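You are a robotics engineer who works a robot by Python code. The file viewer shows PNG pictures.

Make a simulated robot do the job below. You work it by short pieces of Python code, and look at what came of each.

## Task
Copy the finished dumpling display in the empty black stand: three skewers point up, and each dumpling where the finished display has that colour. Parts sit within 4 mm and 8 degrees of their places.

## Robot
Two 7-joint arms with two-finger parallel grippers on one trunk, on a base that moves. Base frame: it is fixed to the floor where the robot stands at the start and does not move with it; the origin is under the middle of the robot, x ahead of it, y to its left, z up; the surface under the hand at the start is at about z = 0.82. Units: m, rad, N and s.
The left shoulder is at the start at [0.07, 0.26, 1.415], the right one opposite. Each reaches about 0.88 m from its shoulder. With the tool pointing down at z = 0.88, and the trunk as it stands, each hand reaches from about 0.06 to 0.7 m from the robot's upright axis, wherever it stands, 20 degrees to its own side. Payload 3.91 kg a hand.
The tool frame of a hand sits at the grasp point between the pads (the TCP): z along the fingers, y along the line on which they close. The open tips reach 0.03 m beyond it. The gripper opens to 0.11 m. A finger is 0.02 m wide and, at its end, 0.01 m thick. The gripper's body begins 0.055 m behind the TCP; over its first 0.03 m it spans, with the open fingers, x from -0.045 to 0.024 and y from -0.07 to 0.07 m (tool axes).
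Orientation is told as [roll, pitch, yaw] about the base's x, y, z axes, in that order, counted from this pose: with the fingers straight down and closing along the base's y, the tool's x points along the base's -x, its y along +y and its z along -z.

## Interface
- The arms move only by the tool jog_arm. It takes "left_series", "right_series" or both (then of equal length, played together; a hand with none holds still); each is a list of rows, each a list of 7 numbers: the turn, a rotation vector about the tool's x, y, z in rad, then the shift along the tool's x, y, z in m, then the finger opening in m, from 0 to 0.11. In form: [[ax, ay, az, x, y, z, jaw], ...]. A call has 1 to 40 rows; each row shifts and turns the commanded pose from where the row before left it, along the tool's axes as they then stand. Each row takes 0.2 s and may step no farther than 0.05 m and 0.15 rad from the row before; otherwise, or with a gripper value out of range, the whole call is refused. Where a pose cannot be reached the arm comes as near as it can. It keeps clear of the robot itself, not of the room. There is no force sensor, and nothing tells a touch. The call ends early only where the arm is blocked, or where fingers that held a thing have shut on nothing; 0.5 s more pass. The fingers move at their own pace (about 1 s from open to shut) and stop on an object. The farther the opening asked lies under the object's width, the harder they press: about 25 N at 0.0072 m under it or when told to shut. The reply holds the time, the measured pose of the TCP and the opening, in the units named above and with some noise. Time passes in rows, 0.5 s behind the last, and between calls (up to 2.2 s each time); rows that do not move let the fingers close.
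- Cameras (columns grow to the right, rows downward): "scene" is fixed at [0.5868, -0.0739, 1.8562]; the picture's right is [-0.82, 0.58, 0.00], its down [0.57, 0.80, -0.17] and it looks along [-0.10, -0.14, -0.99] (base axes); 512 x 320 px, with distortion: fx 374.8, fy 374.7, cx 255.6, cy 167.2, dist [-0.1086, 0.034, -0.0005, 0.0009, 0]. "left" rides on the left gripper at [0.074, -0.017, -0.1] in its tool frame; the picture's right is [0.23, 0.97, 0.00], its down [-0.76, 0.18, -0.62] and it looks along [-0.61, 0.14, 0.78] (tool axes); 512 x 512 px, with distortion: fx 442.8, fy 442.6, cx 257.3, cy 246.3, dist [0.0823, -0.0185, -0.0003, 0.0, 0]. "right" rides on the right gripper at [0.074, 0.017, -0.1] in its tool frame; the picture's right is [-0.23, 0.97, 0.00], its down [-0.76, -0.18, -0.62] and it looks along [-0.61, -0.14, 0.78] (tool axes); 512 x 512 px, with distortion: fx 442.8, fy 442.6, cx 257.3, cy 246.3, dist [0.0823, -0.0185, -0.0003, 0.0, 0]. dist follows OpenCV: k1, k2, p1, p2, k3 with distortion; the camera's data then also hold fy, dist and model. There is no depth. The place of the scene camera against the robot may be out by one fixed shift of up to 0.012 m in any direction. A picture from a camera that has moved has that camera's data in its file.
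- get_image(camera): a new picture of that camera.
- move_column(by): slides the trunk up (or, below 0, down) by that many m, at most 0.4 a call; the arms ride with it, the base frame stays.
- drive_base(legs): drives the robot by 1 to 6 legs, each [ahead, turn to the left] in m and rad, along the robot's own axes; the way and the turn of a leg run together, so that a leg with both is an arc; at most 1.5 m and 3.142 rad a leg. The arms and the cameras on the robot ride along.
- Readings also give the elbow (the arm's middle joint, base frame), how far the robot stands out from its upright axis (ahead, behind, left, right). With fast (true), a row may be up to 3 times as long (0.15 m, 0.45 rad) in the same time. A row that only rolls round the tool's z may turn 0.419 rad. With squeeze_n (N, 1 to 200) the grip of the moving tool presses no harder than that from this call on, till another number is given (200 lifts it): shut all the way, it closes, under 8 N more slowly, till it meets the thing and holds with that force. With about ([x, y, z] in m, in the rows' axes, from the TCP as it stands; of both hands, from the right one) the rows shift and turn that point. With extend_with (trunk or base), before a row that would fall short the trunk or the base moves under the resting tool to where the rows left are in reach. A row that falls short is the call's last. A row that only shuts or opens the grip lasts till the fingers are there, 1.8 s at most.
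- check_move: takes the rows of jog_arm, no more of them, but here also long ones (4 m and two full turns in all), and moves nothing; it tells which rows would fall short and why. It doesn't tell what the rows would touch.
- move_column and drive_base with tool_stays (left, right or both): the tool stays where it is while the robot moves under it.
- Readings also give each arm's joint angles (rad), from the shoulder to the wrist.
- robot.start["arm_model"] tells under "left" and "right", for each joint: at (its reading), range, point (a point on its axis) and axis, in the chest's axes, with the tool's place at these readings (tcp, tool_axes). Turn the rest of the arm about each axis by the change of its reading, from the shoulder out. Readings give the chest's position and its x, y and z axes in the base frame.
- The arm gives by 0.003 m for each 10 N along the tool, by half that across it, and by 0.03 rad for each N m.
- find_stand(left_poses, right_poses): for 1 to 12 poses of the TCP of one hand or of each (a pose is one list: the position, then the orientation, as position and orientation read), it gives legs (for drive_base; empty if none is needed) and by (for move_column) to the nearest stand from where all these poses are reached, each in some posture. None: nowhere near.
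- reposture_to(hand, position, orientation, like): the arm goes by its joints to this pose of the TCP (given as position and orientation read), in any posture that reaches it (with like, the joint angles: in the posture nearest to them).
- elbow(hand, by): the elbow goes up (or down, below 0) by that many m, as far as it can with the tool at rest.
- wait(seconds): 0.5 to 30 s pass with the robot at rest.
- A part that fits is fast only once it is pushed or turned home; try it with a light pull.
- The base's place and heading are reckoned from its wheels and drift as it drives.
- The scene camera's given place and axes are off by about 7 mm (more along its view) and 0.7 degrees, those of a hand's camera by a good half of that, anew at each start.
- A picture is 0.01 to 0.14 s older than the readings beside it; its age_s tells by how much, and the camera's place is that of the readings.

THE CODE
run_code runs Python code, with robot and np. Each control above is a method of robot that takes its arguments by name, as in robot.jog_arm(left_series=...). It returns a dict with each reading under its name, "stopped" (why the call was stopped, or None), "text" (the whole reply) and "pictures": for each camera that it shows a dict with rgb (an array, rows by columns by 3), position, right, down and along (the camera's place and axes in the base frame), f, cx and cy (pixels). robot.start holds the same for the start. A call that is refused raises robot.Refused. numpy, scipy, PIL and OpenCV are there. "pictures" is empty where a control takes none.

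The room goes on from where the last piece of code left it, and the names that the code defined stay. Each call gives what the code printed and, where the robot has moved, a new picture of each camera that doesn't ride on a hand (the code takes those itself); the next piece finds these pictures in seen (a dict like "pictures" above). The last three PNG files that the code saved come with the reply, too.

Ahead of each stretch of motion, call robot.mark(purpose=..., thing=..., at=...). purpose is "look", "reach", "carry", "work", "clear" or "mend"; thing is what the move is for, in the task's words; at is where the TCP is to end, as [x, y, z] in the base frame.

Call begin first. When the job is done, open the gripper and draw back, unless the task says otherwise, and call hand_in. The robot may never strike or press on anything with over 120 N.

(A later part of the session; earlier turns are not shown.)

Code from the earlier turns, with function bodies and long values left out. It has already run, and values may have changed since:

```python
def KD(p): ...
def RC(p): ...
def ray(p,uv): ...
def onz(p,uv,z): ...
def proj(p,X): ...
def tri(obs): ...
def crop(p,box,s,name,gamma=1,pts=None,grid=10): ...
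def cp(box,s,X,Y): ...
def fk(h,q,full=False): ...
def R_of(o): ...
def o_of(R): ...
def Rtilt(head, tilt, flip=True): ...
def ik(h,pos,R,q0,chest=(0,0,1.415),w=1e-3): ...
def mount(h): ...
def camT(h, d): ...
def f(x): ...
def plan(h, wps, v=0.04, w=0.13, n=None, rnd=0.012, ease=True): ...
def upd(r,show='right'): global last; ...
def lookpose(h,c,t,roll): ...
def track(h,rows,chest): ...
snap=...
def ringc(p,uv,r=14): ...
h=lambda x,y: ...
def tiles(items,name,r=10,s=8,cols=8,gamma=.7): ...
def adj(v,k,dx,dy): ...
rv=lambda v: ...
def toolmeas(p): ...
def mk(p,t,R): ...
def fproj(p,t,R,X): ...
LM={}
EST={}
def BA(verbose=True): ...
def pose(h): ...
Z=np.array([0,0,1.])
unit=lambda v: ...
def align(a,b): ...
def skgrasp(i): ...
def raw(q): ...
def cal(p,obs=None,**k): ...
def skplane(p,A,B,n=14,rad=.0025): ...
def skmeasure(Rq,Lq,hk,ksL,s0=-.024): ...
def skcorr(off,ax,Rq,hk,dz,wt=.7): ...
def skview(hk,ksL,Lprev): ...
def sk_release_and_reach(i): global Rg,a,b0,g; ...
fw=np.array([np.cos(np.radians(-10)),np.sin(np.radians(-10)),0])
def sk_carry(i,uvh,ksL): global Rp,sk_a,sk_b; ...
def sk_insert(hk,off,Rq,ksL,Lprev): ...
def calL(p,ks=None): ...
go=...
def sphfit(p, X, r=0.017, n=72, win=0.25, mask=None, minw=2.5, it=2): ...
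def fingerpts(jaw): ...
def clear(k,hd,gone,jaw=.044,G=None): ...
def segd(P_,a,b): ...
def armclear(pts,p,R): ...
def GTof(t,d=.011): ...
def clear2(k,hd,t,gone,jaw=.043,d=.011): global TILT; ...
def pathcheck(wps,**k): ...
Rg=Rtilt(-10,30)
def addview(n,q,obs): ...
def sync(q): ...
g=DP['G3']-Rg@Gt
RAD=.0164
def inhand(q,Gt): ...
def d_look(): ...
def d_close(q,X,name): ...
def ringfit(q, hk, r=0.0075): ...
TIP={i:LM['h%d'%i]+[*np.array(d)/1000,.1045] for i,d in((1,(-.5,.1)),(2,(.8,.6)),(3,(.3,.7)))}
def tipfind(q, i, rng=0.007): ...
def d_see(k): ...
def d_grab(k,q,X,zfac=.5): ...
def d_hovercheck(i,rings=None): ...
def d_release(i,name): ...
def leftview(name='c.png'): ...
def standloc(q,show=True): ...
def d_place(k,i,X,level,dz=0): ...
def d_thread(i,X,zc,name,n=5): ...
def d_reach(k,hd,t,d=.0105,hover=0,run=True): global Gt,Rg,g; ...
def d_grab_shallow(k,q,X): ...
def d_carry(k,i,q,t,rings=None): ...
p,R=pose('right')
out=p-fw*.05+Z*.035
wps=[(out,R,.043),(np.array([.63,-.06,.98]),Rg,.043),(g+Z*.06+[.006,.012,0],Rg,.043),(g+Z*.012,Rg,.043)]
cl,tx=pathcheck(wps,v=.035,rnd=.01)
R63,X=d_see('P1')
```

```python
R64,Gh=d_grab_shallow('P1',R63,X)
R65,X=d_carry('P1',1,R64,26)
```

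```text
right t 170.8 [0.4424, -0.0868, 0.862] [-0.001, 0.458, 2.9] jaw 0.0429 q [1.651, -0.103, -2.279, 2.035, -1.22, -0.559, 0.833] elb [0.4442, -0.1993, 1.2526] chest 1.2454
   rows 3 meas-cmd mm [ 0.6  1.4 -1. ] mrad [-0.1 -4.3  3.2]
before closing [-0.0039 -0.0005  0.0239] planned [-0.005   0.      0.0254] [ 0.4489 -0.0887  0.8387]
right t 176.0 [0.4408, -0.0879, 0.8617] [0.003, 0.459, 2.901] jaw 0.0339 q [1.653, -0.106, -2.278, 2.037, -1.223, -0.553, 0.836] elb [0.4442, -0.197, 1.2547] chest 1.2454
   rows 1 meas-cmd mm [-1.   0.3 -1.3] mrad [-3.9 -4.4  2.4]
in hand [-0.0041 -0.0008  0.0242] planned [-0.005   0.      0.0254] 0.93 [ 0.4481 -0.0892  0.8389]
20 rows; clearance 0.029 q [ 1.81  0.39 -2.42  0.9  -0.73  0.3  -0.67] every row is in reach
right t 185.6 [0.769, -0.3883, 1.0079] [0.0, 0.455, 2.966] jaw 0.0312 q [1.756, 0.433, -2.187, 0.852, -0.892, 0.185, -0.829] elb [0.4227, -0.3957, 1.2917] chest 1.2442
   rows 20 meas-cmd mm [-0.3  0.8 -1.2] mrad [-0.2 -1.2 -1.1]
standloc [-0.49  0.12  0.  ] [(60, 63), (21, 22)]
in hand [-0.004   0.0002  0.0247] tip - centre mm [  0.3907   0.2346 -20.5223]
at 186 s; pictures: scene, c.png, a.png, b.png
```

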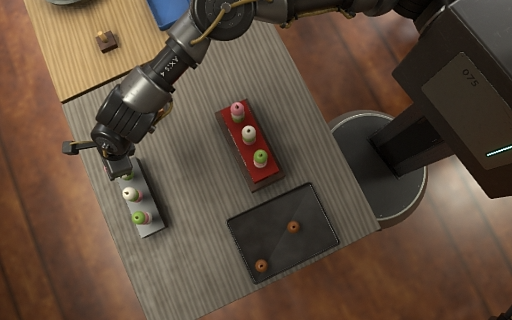

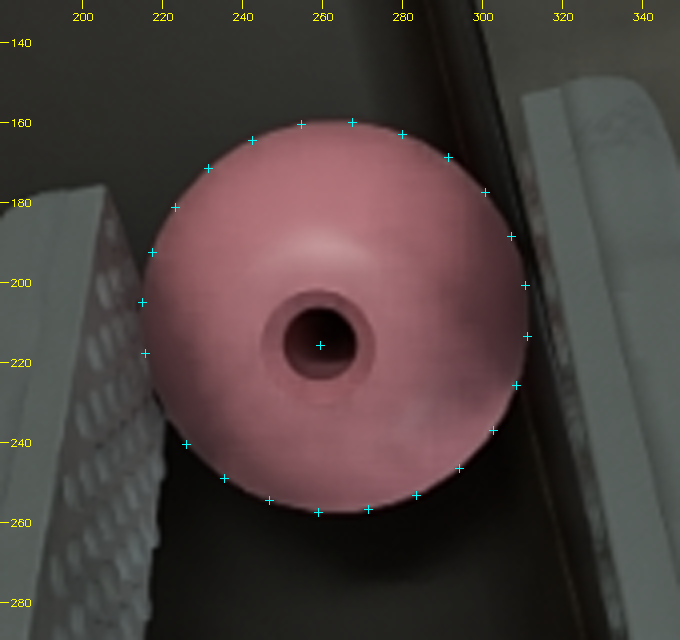

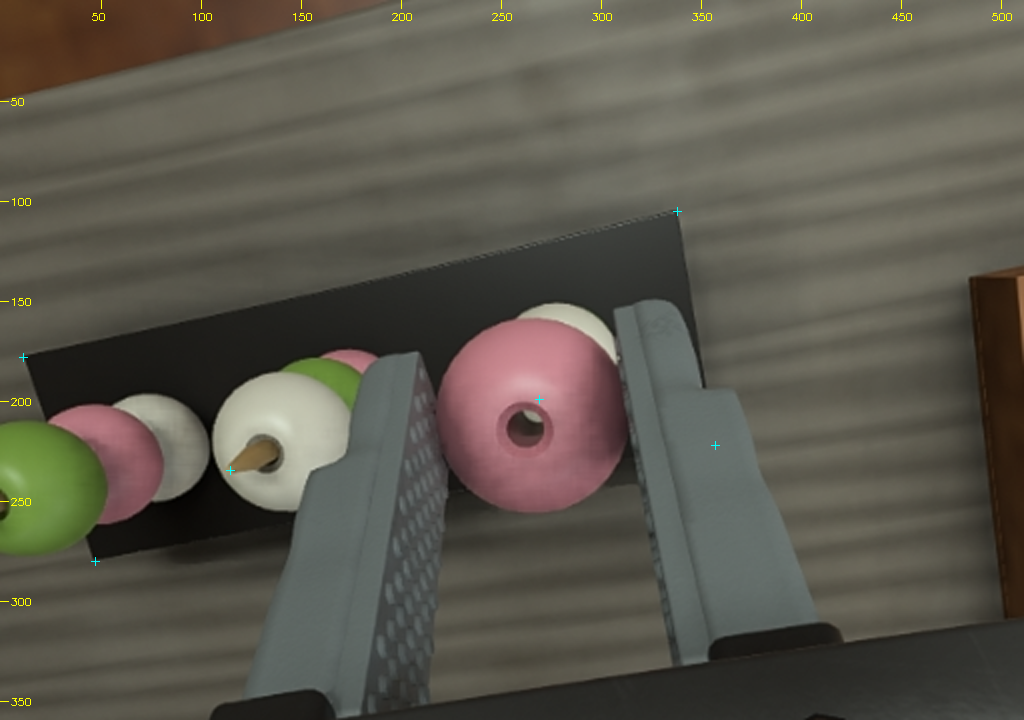

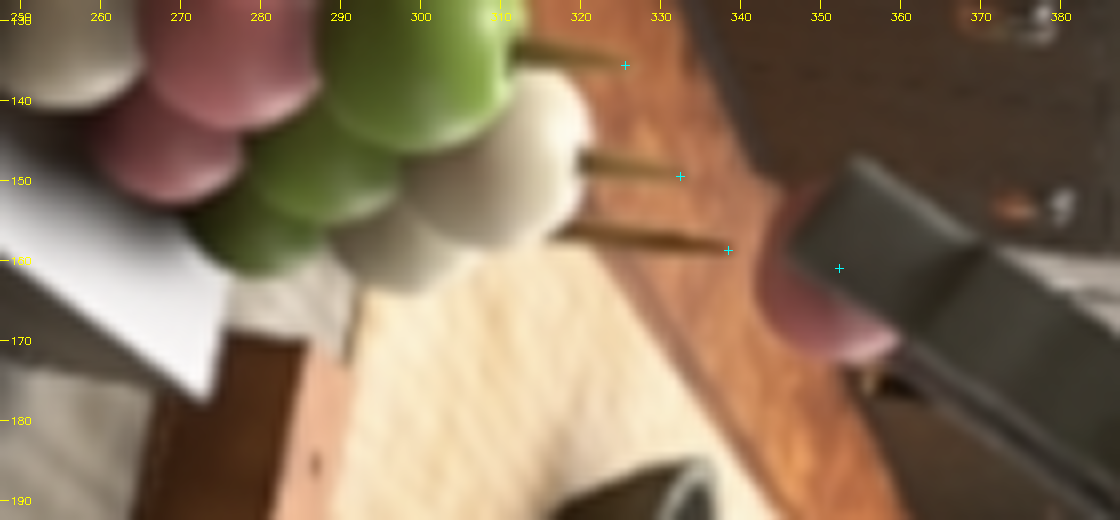

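```python
Gh=R65['R'].T@(X-R65['t'])
R66,X=d_place('P1',1,X,2,dz=-.0005)
```

```text
right t 187.2 [0.7679, -0.3888, 0.9719] [0.0, 0.455, 2.966] jaw 0.0312 q [1.691, 0.433, -2.182, 0.84, -0.843, 0.155, -0.827] elb [0.4227, -0.3938, 1.2679] chest 1.2442
   rows 5 meas-cmd mm [-0.8 -0.  -1.7] mrad [-0.2 -1.2 -1.1]
standloc [-0.08 -0.39  0.  ] [(57, 61), (10, 11)]
in hand [-0.0039  0.0002  0.0246] tip - centre mm [ 1.4084  0.7882 15.3012]
right t 188.1 [0.7676, -0.3884, 0.9573] [0.0, 0.455, 2.964] jaw 0.0312 q [1.66, 0.428, -2.18, 0.82, -0.822, 0.148, -0.829] elb [0.424, -0.3954, 1.2582] chest 1.2442
   rows 3 meas-cmd mm [-0.9 -0.2 -0.6] mrad [-0.2 -1.2 -3.1]
standloc [-0.3   0.64  0.  ] [(50, 54), (7, 7)]
in hand [-0.0039  0.0001  0.0245] tip - centre mm [ 1.0929  0.0388 29.4027]
place error mm [ 0.6071 -0.1388  1.5973]
at 188 s; pictures: scene, a.png, b.png
```

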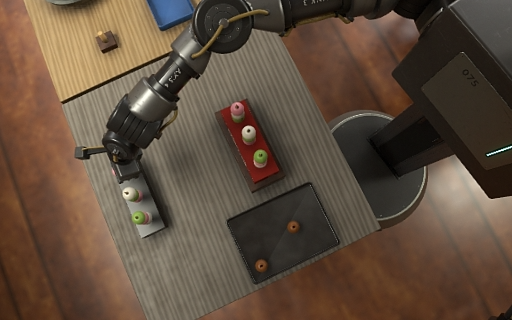

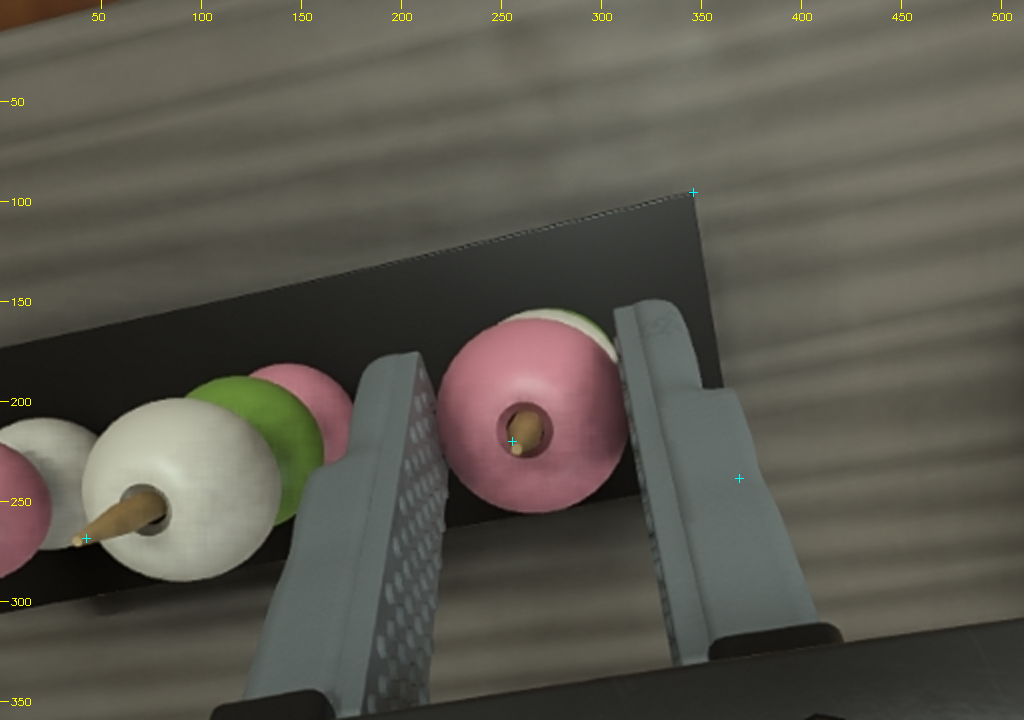

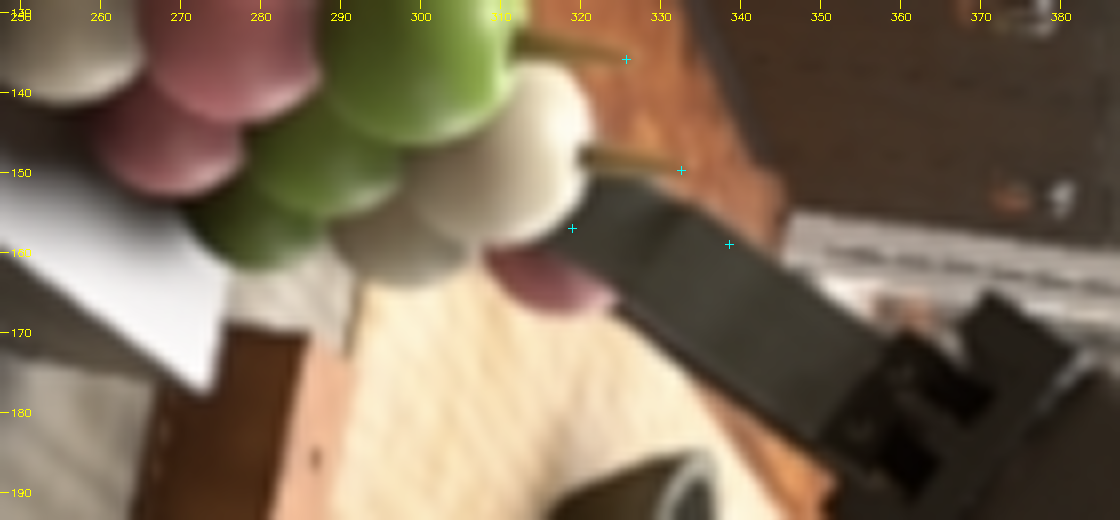

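```python
R67=d_release(1,'pink dumpling')
p,R=pose('right');end=np.array([.67,-.40,1.09])
wps=[(p-fw*.04+Z*.04,R,.043),(end,R,.08)]
cl,tx=pathcheck(wps,v=.035);assert cl>.02
robot.mark(purpose='clear',thing='pink dumpling',at=end.tolist())
go(wps,v=.035)
R68=cal(snap('right'));L68=leftview('b.png');SF=mk(snap('scene',12),*EST['S0'][:2])
for i in(1,2,3):
    hb=LM['h%d'%i];c,al,U,fr=sphfit(R68,hb+Z*.0735,RAD,win=.15);u=proj(R68,R68['position']+c);print(i,(onz(R68,u,hb[2]+.0735)-hb)*1000,round(fr,2))
crop(R68,(0,0,512,360),2,'a.png',grid=50,pts=proj(R68,[LM['h%d'%i]+Z*.1045 for i in(1,2,3)]+[LM[k] for k in('sc1','sc2','sc3','sc4')]))
crop(SF,(90,80,350,295),5,'c.png',grid=50,gamma=.8)
```

```text
right t 188.7 [0.7673, -0.389, 0.9564] [0.0, 0.455, 2.964] jaw 0.0434 q [1.66, 0.429, -2.182, 0.822, -0.82, 0.148, -0.829] elb [0.424, -0.3954, 1.2582] chest 1.2442
   rows 1 meas-cmd mm [-1.2 -0.8 -1.5] mrad [-0.2 -1.2 -3.1]
standloc [0.73 0.02 0.  ] [(49, 54), (8, 8)]
tip 1 [  0.3  -0.2 104.5] 12.887863
dumpling [ 0.0425 -0.5451 72.9197]
7 rows; clearance 0.181 q [ 2.02  0.72 -2.12  1.46 -1.08  0.01 -0.66] every row is in reach
right t 190.6 [0.6709, -0.4006, 1.0889] [-0.001, 0.451, 2.964] jaw 0.0797 q [2.014, 0.716, -2.11, 1.452, -1.087, 0.003, -0.66] elb [0.3505, -0.4893, 1.3632] chest 1.2449
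   rows 7 meas-cmd mm [ 0.9 -0.6 -1.1] mrad [ 1.4  2.6 -2.6]
1 [-0.4202  0.0107 73.5   ] 0.93
2 [-1.1064  0.1099 73.5   ] 1.0
3 [-0.093 -0.129 73.5  ] 0.89
at 191 s; pictures: scene, b.png, a.png, c.png
```

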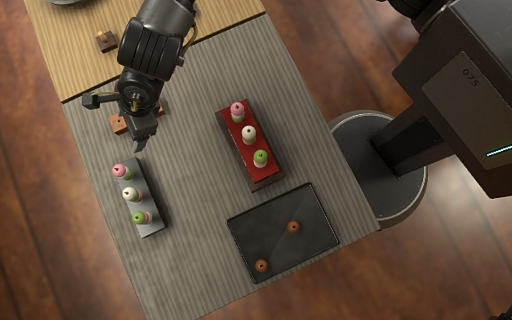

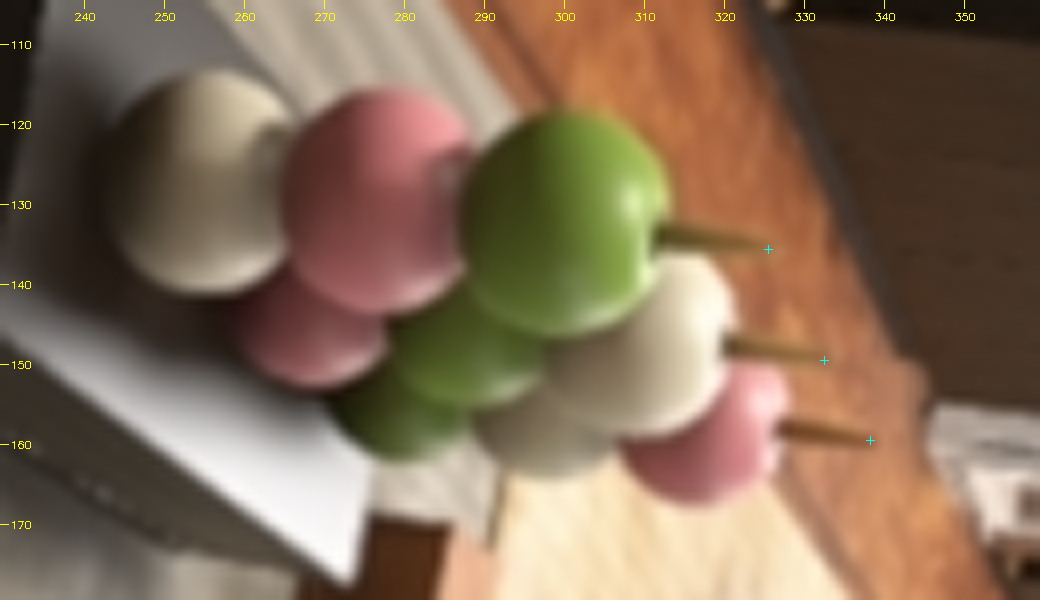

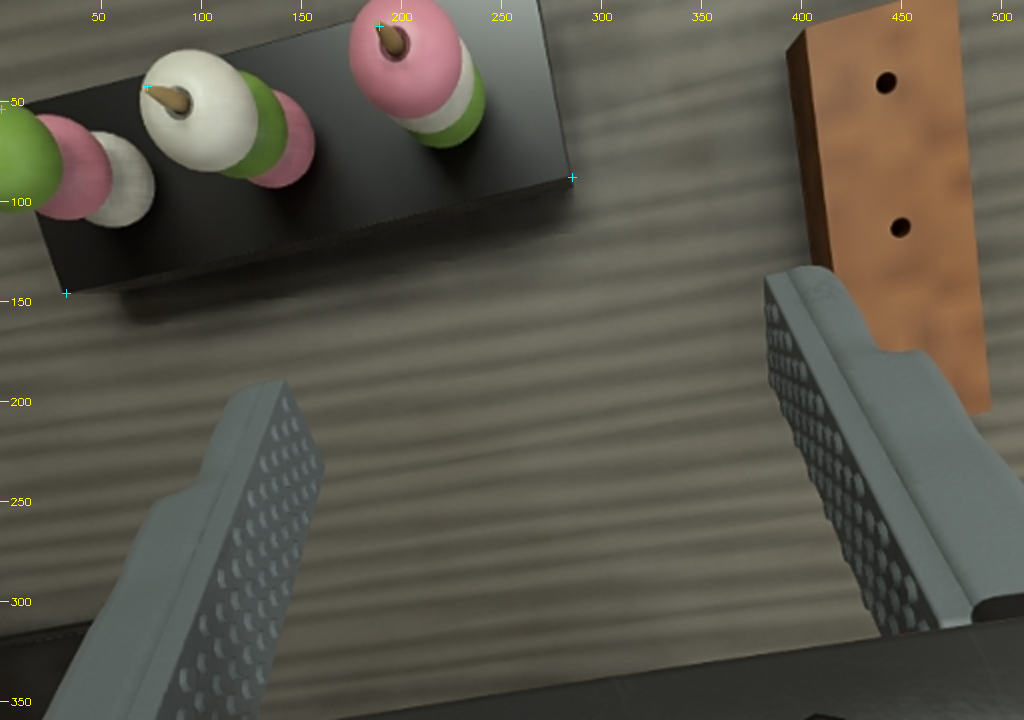

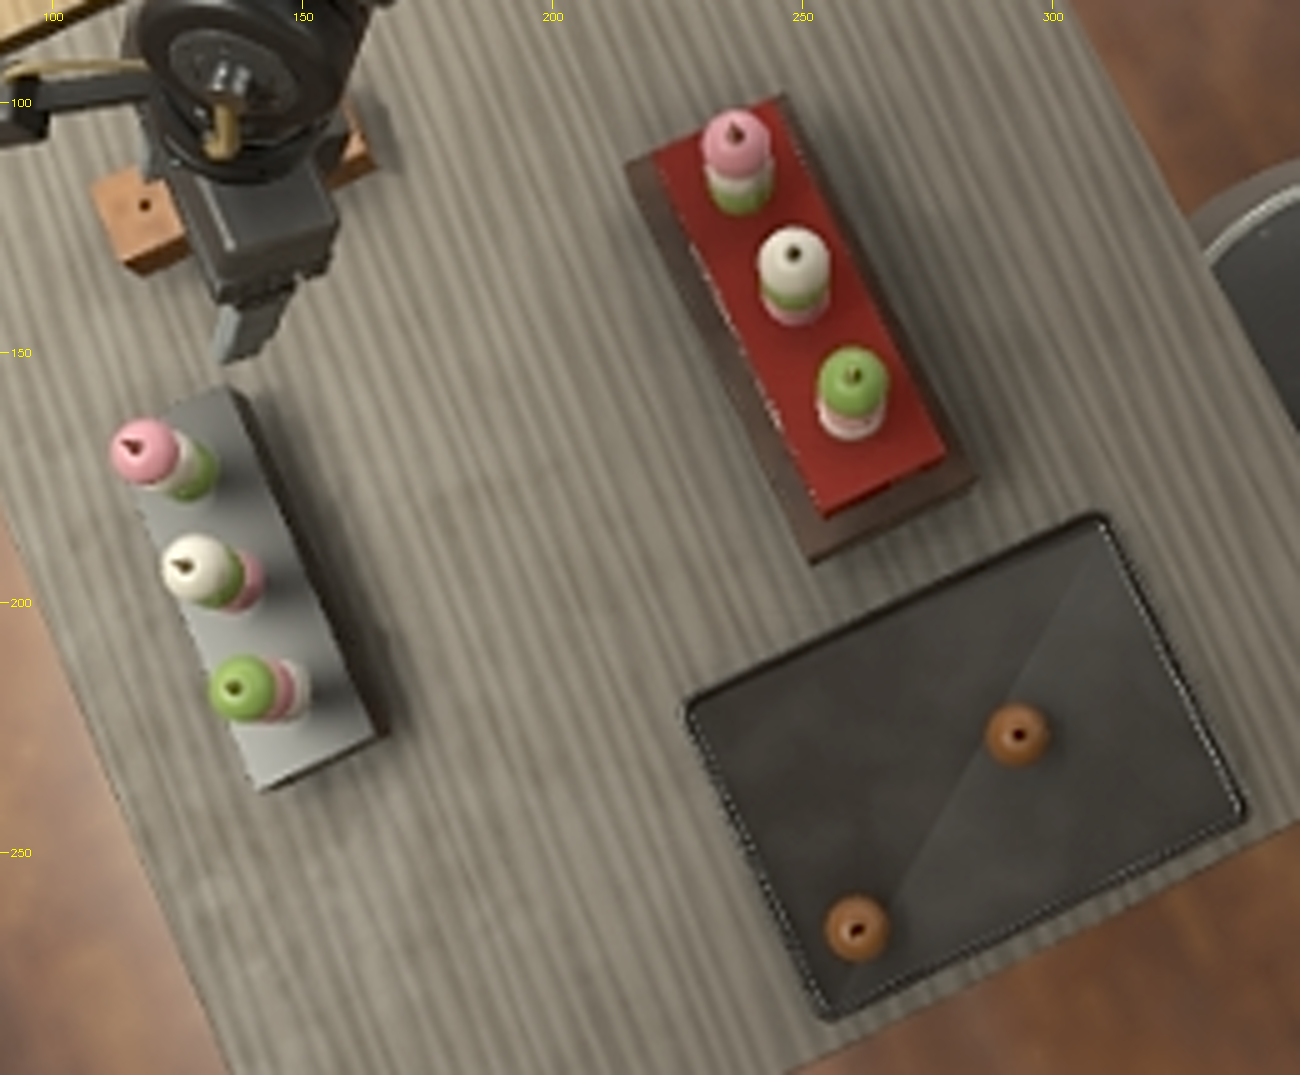

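Request:
hand_in()

```text
Handed in.
```

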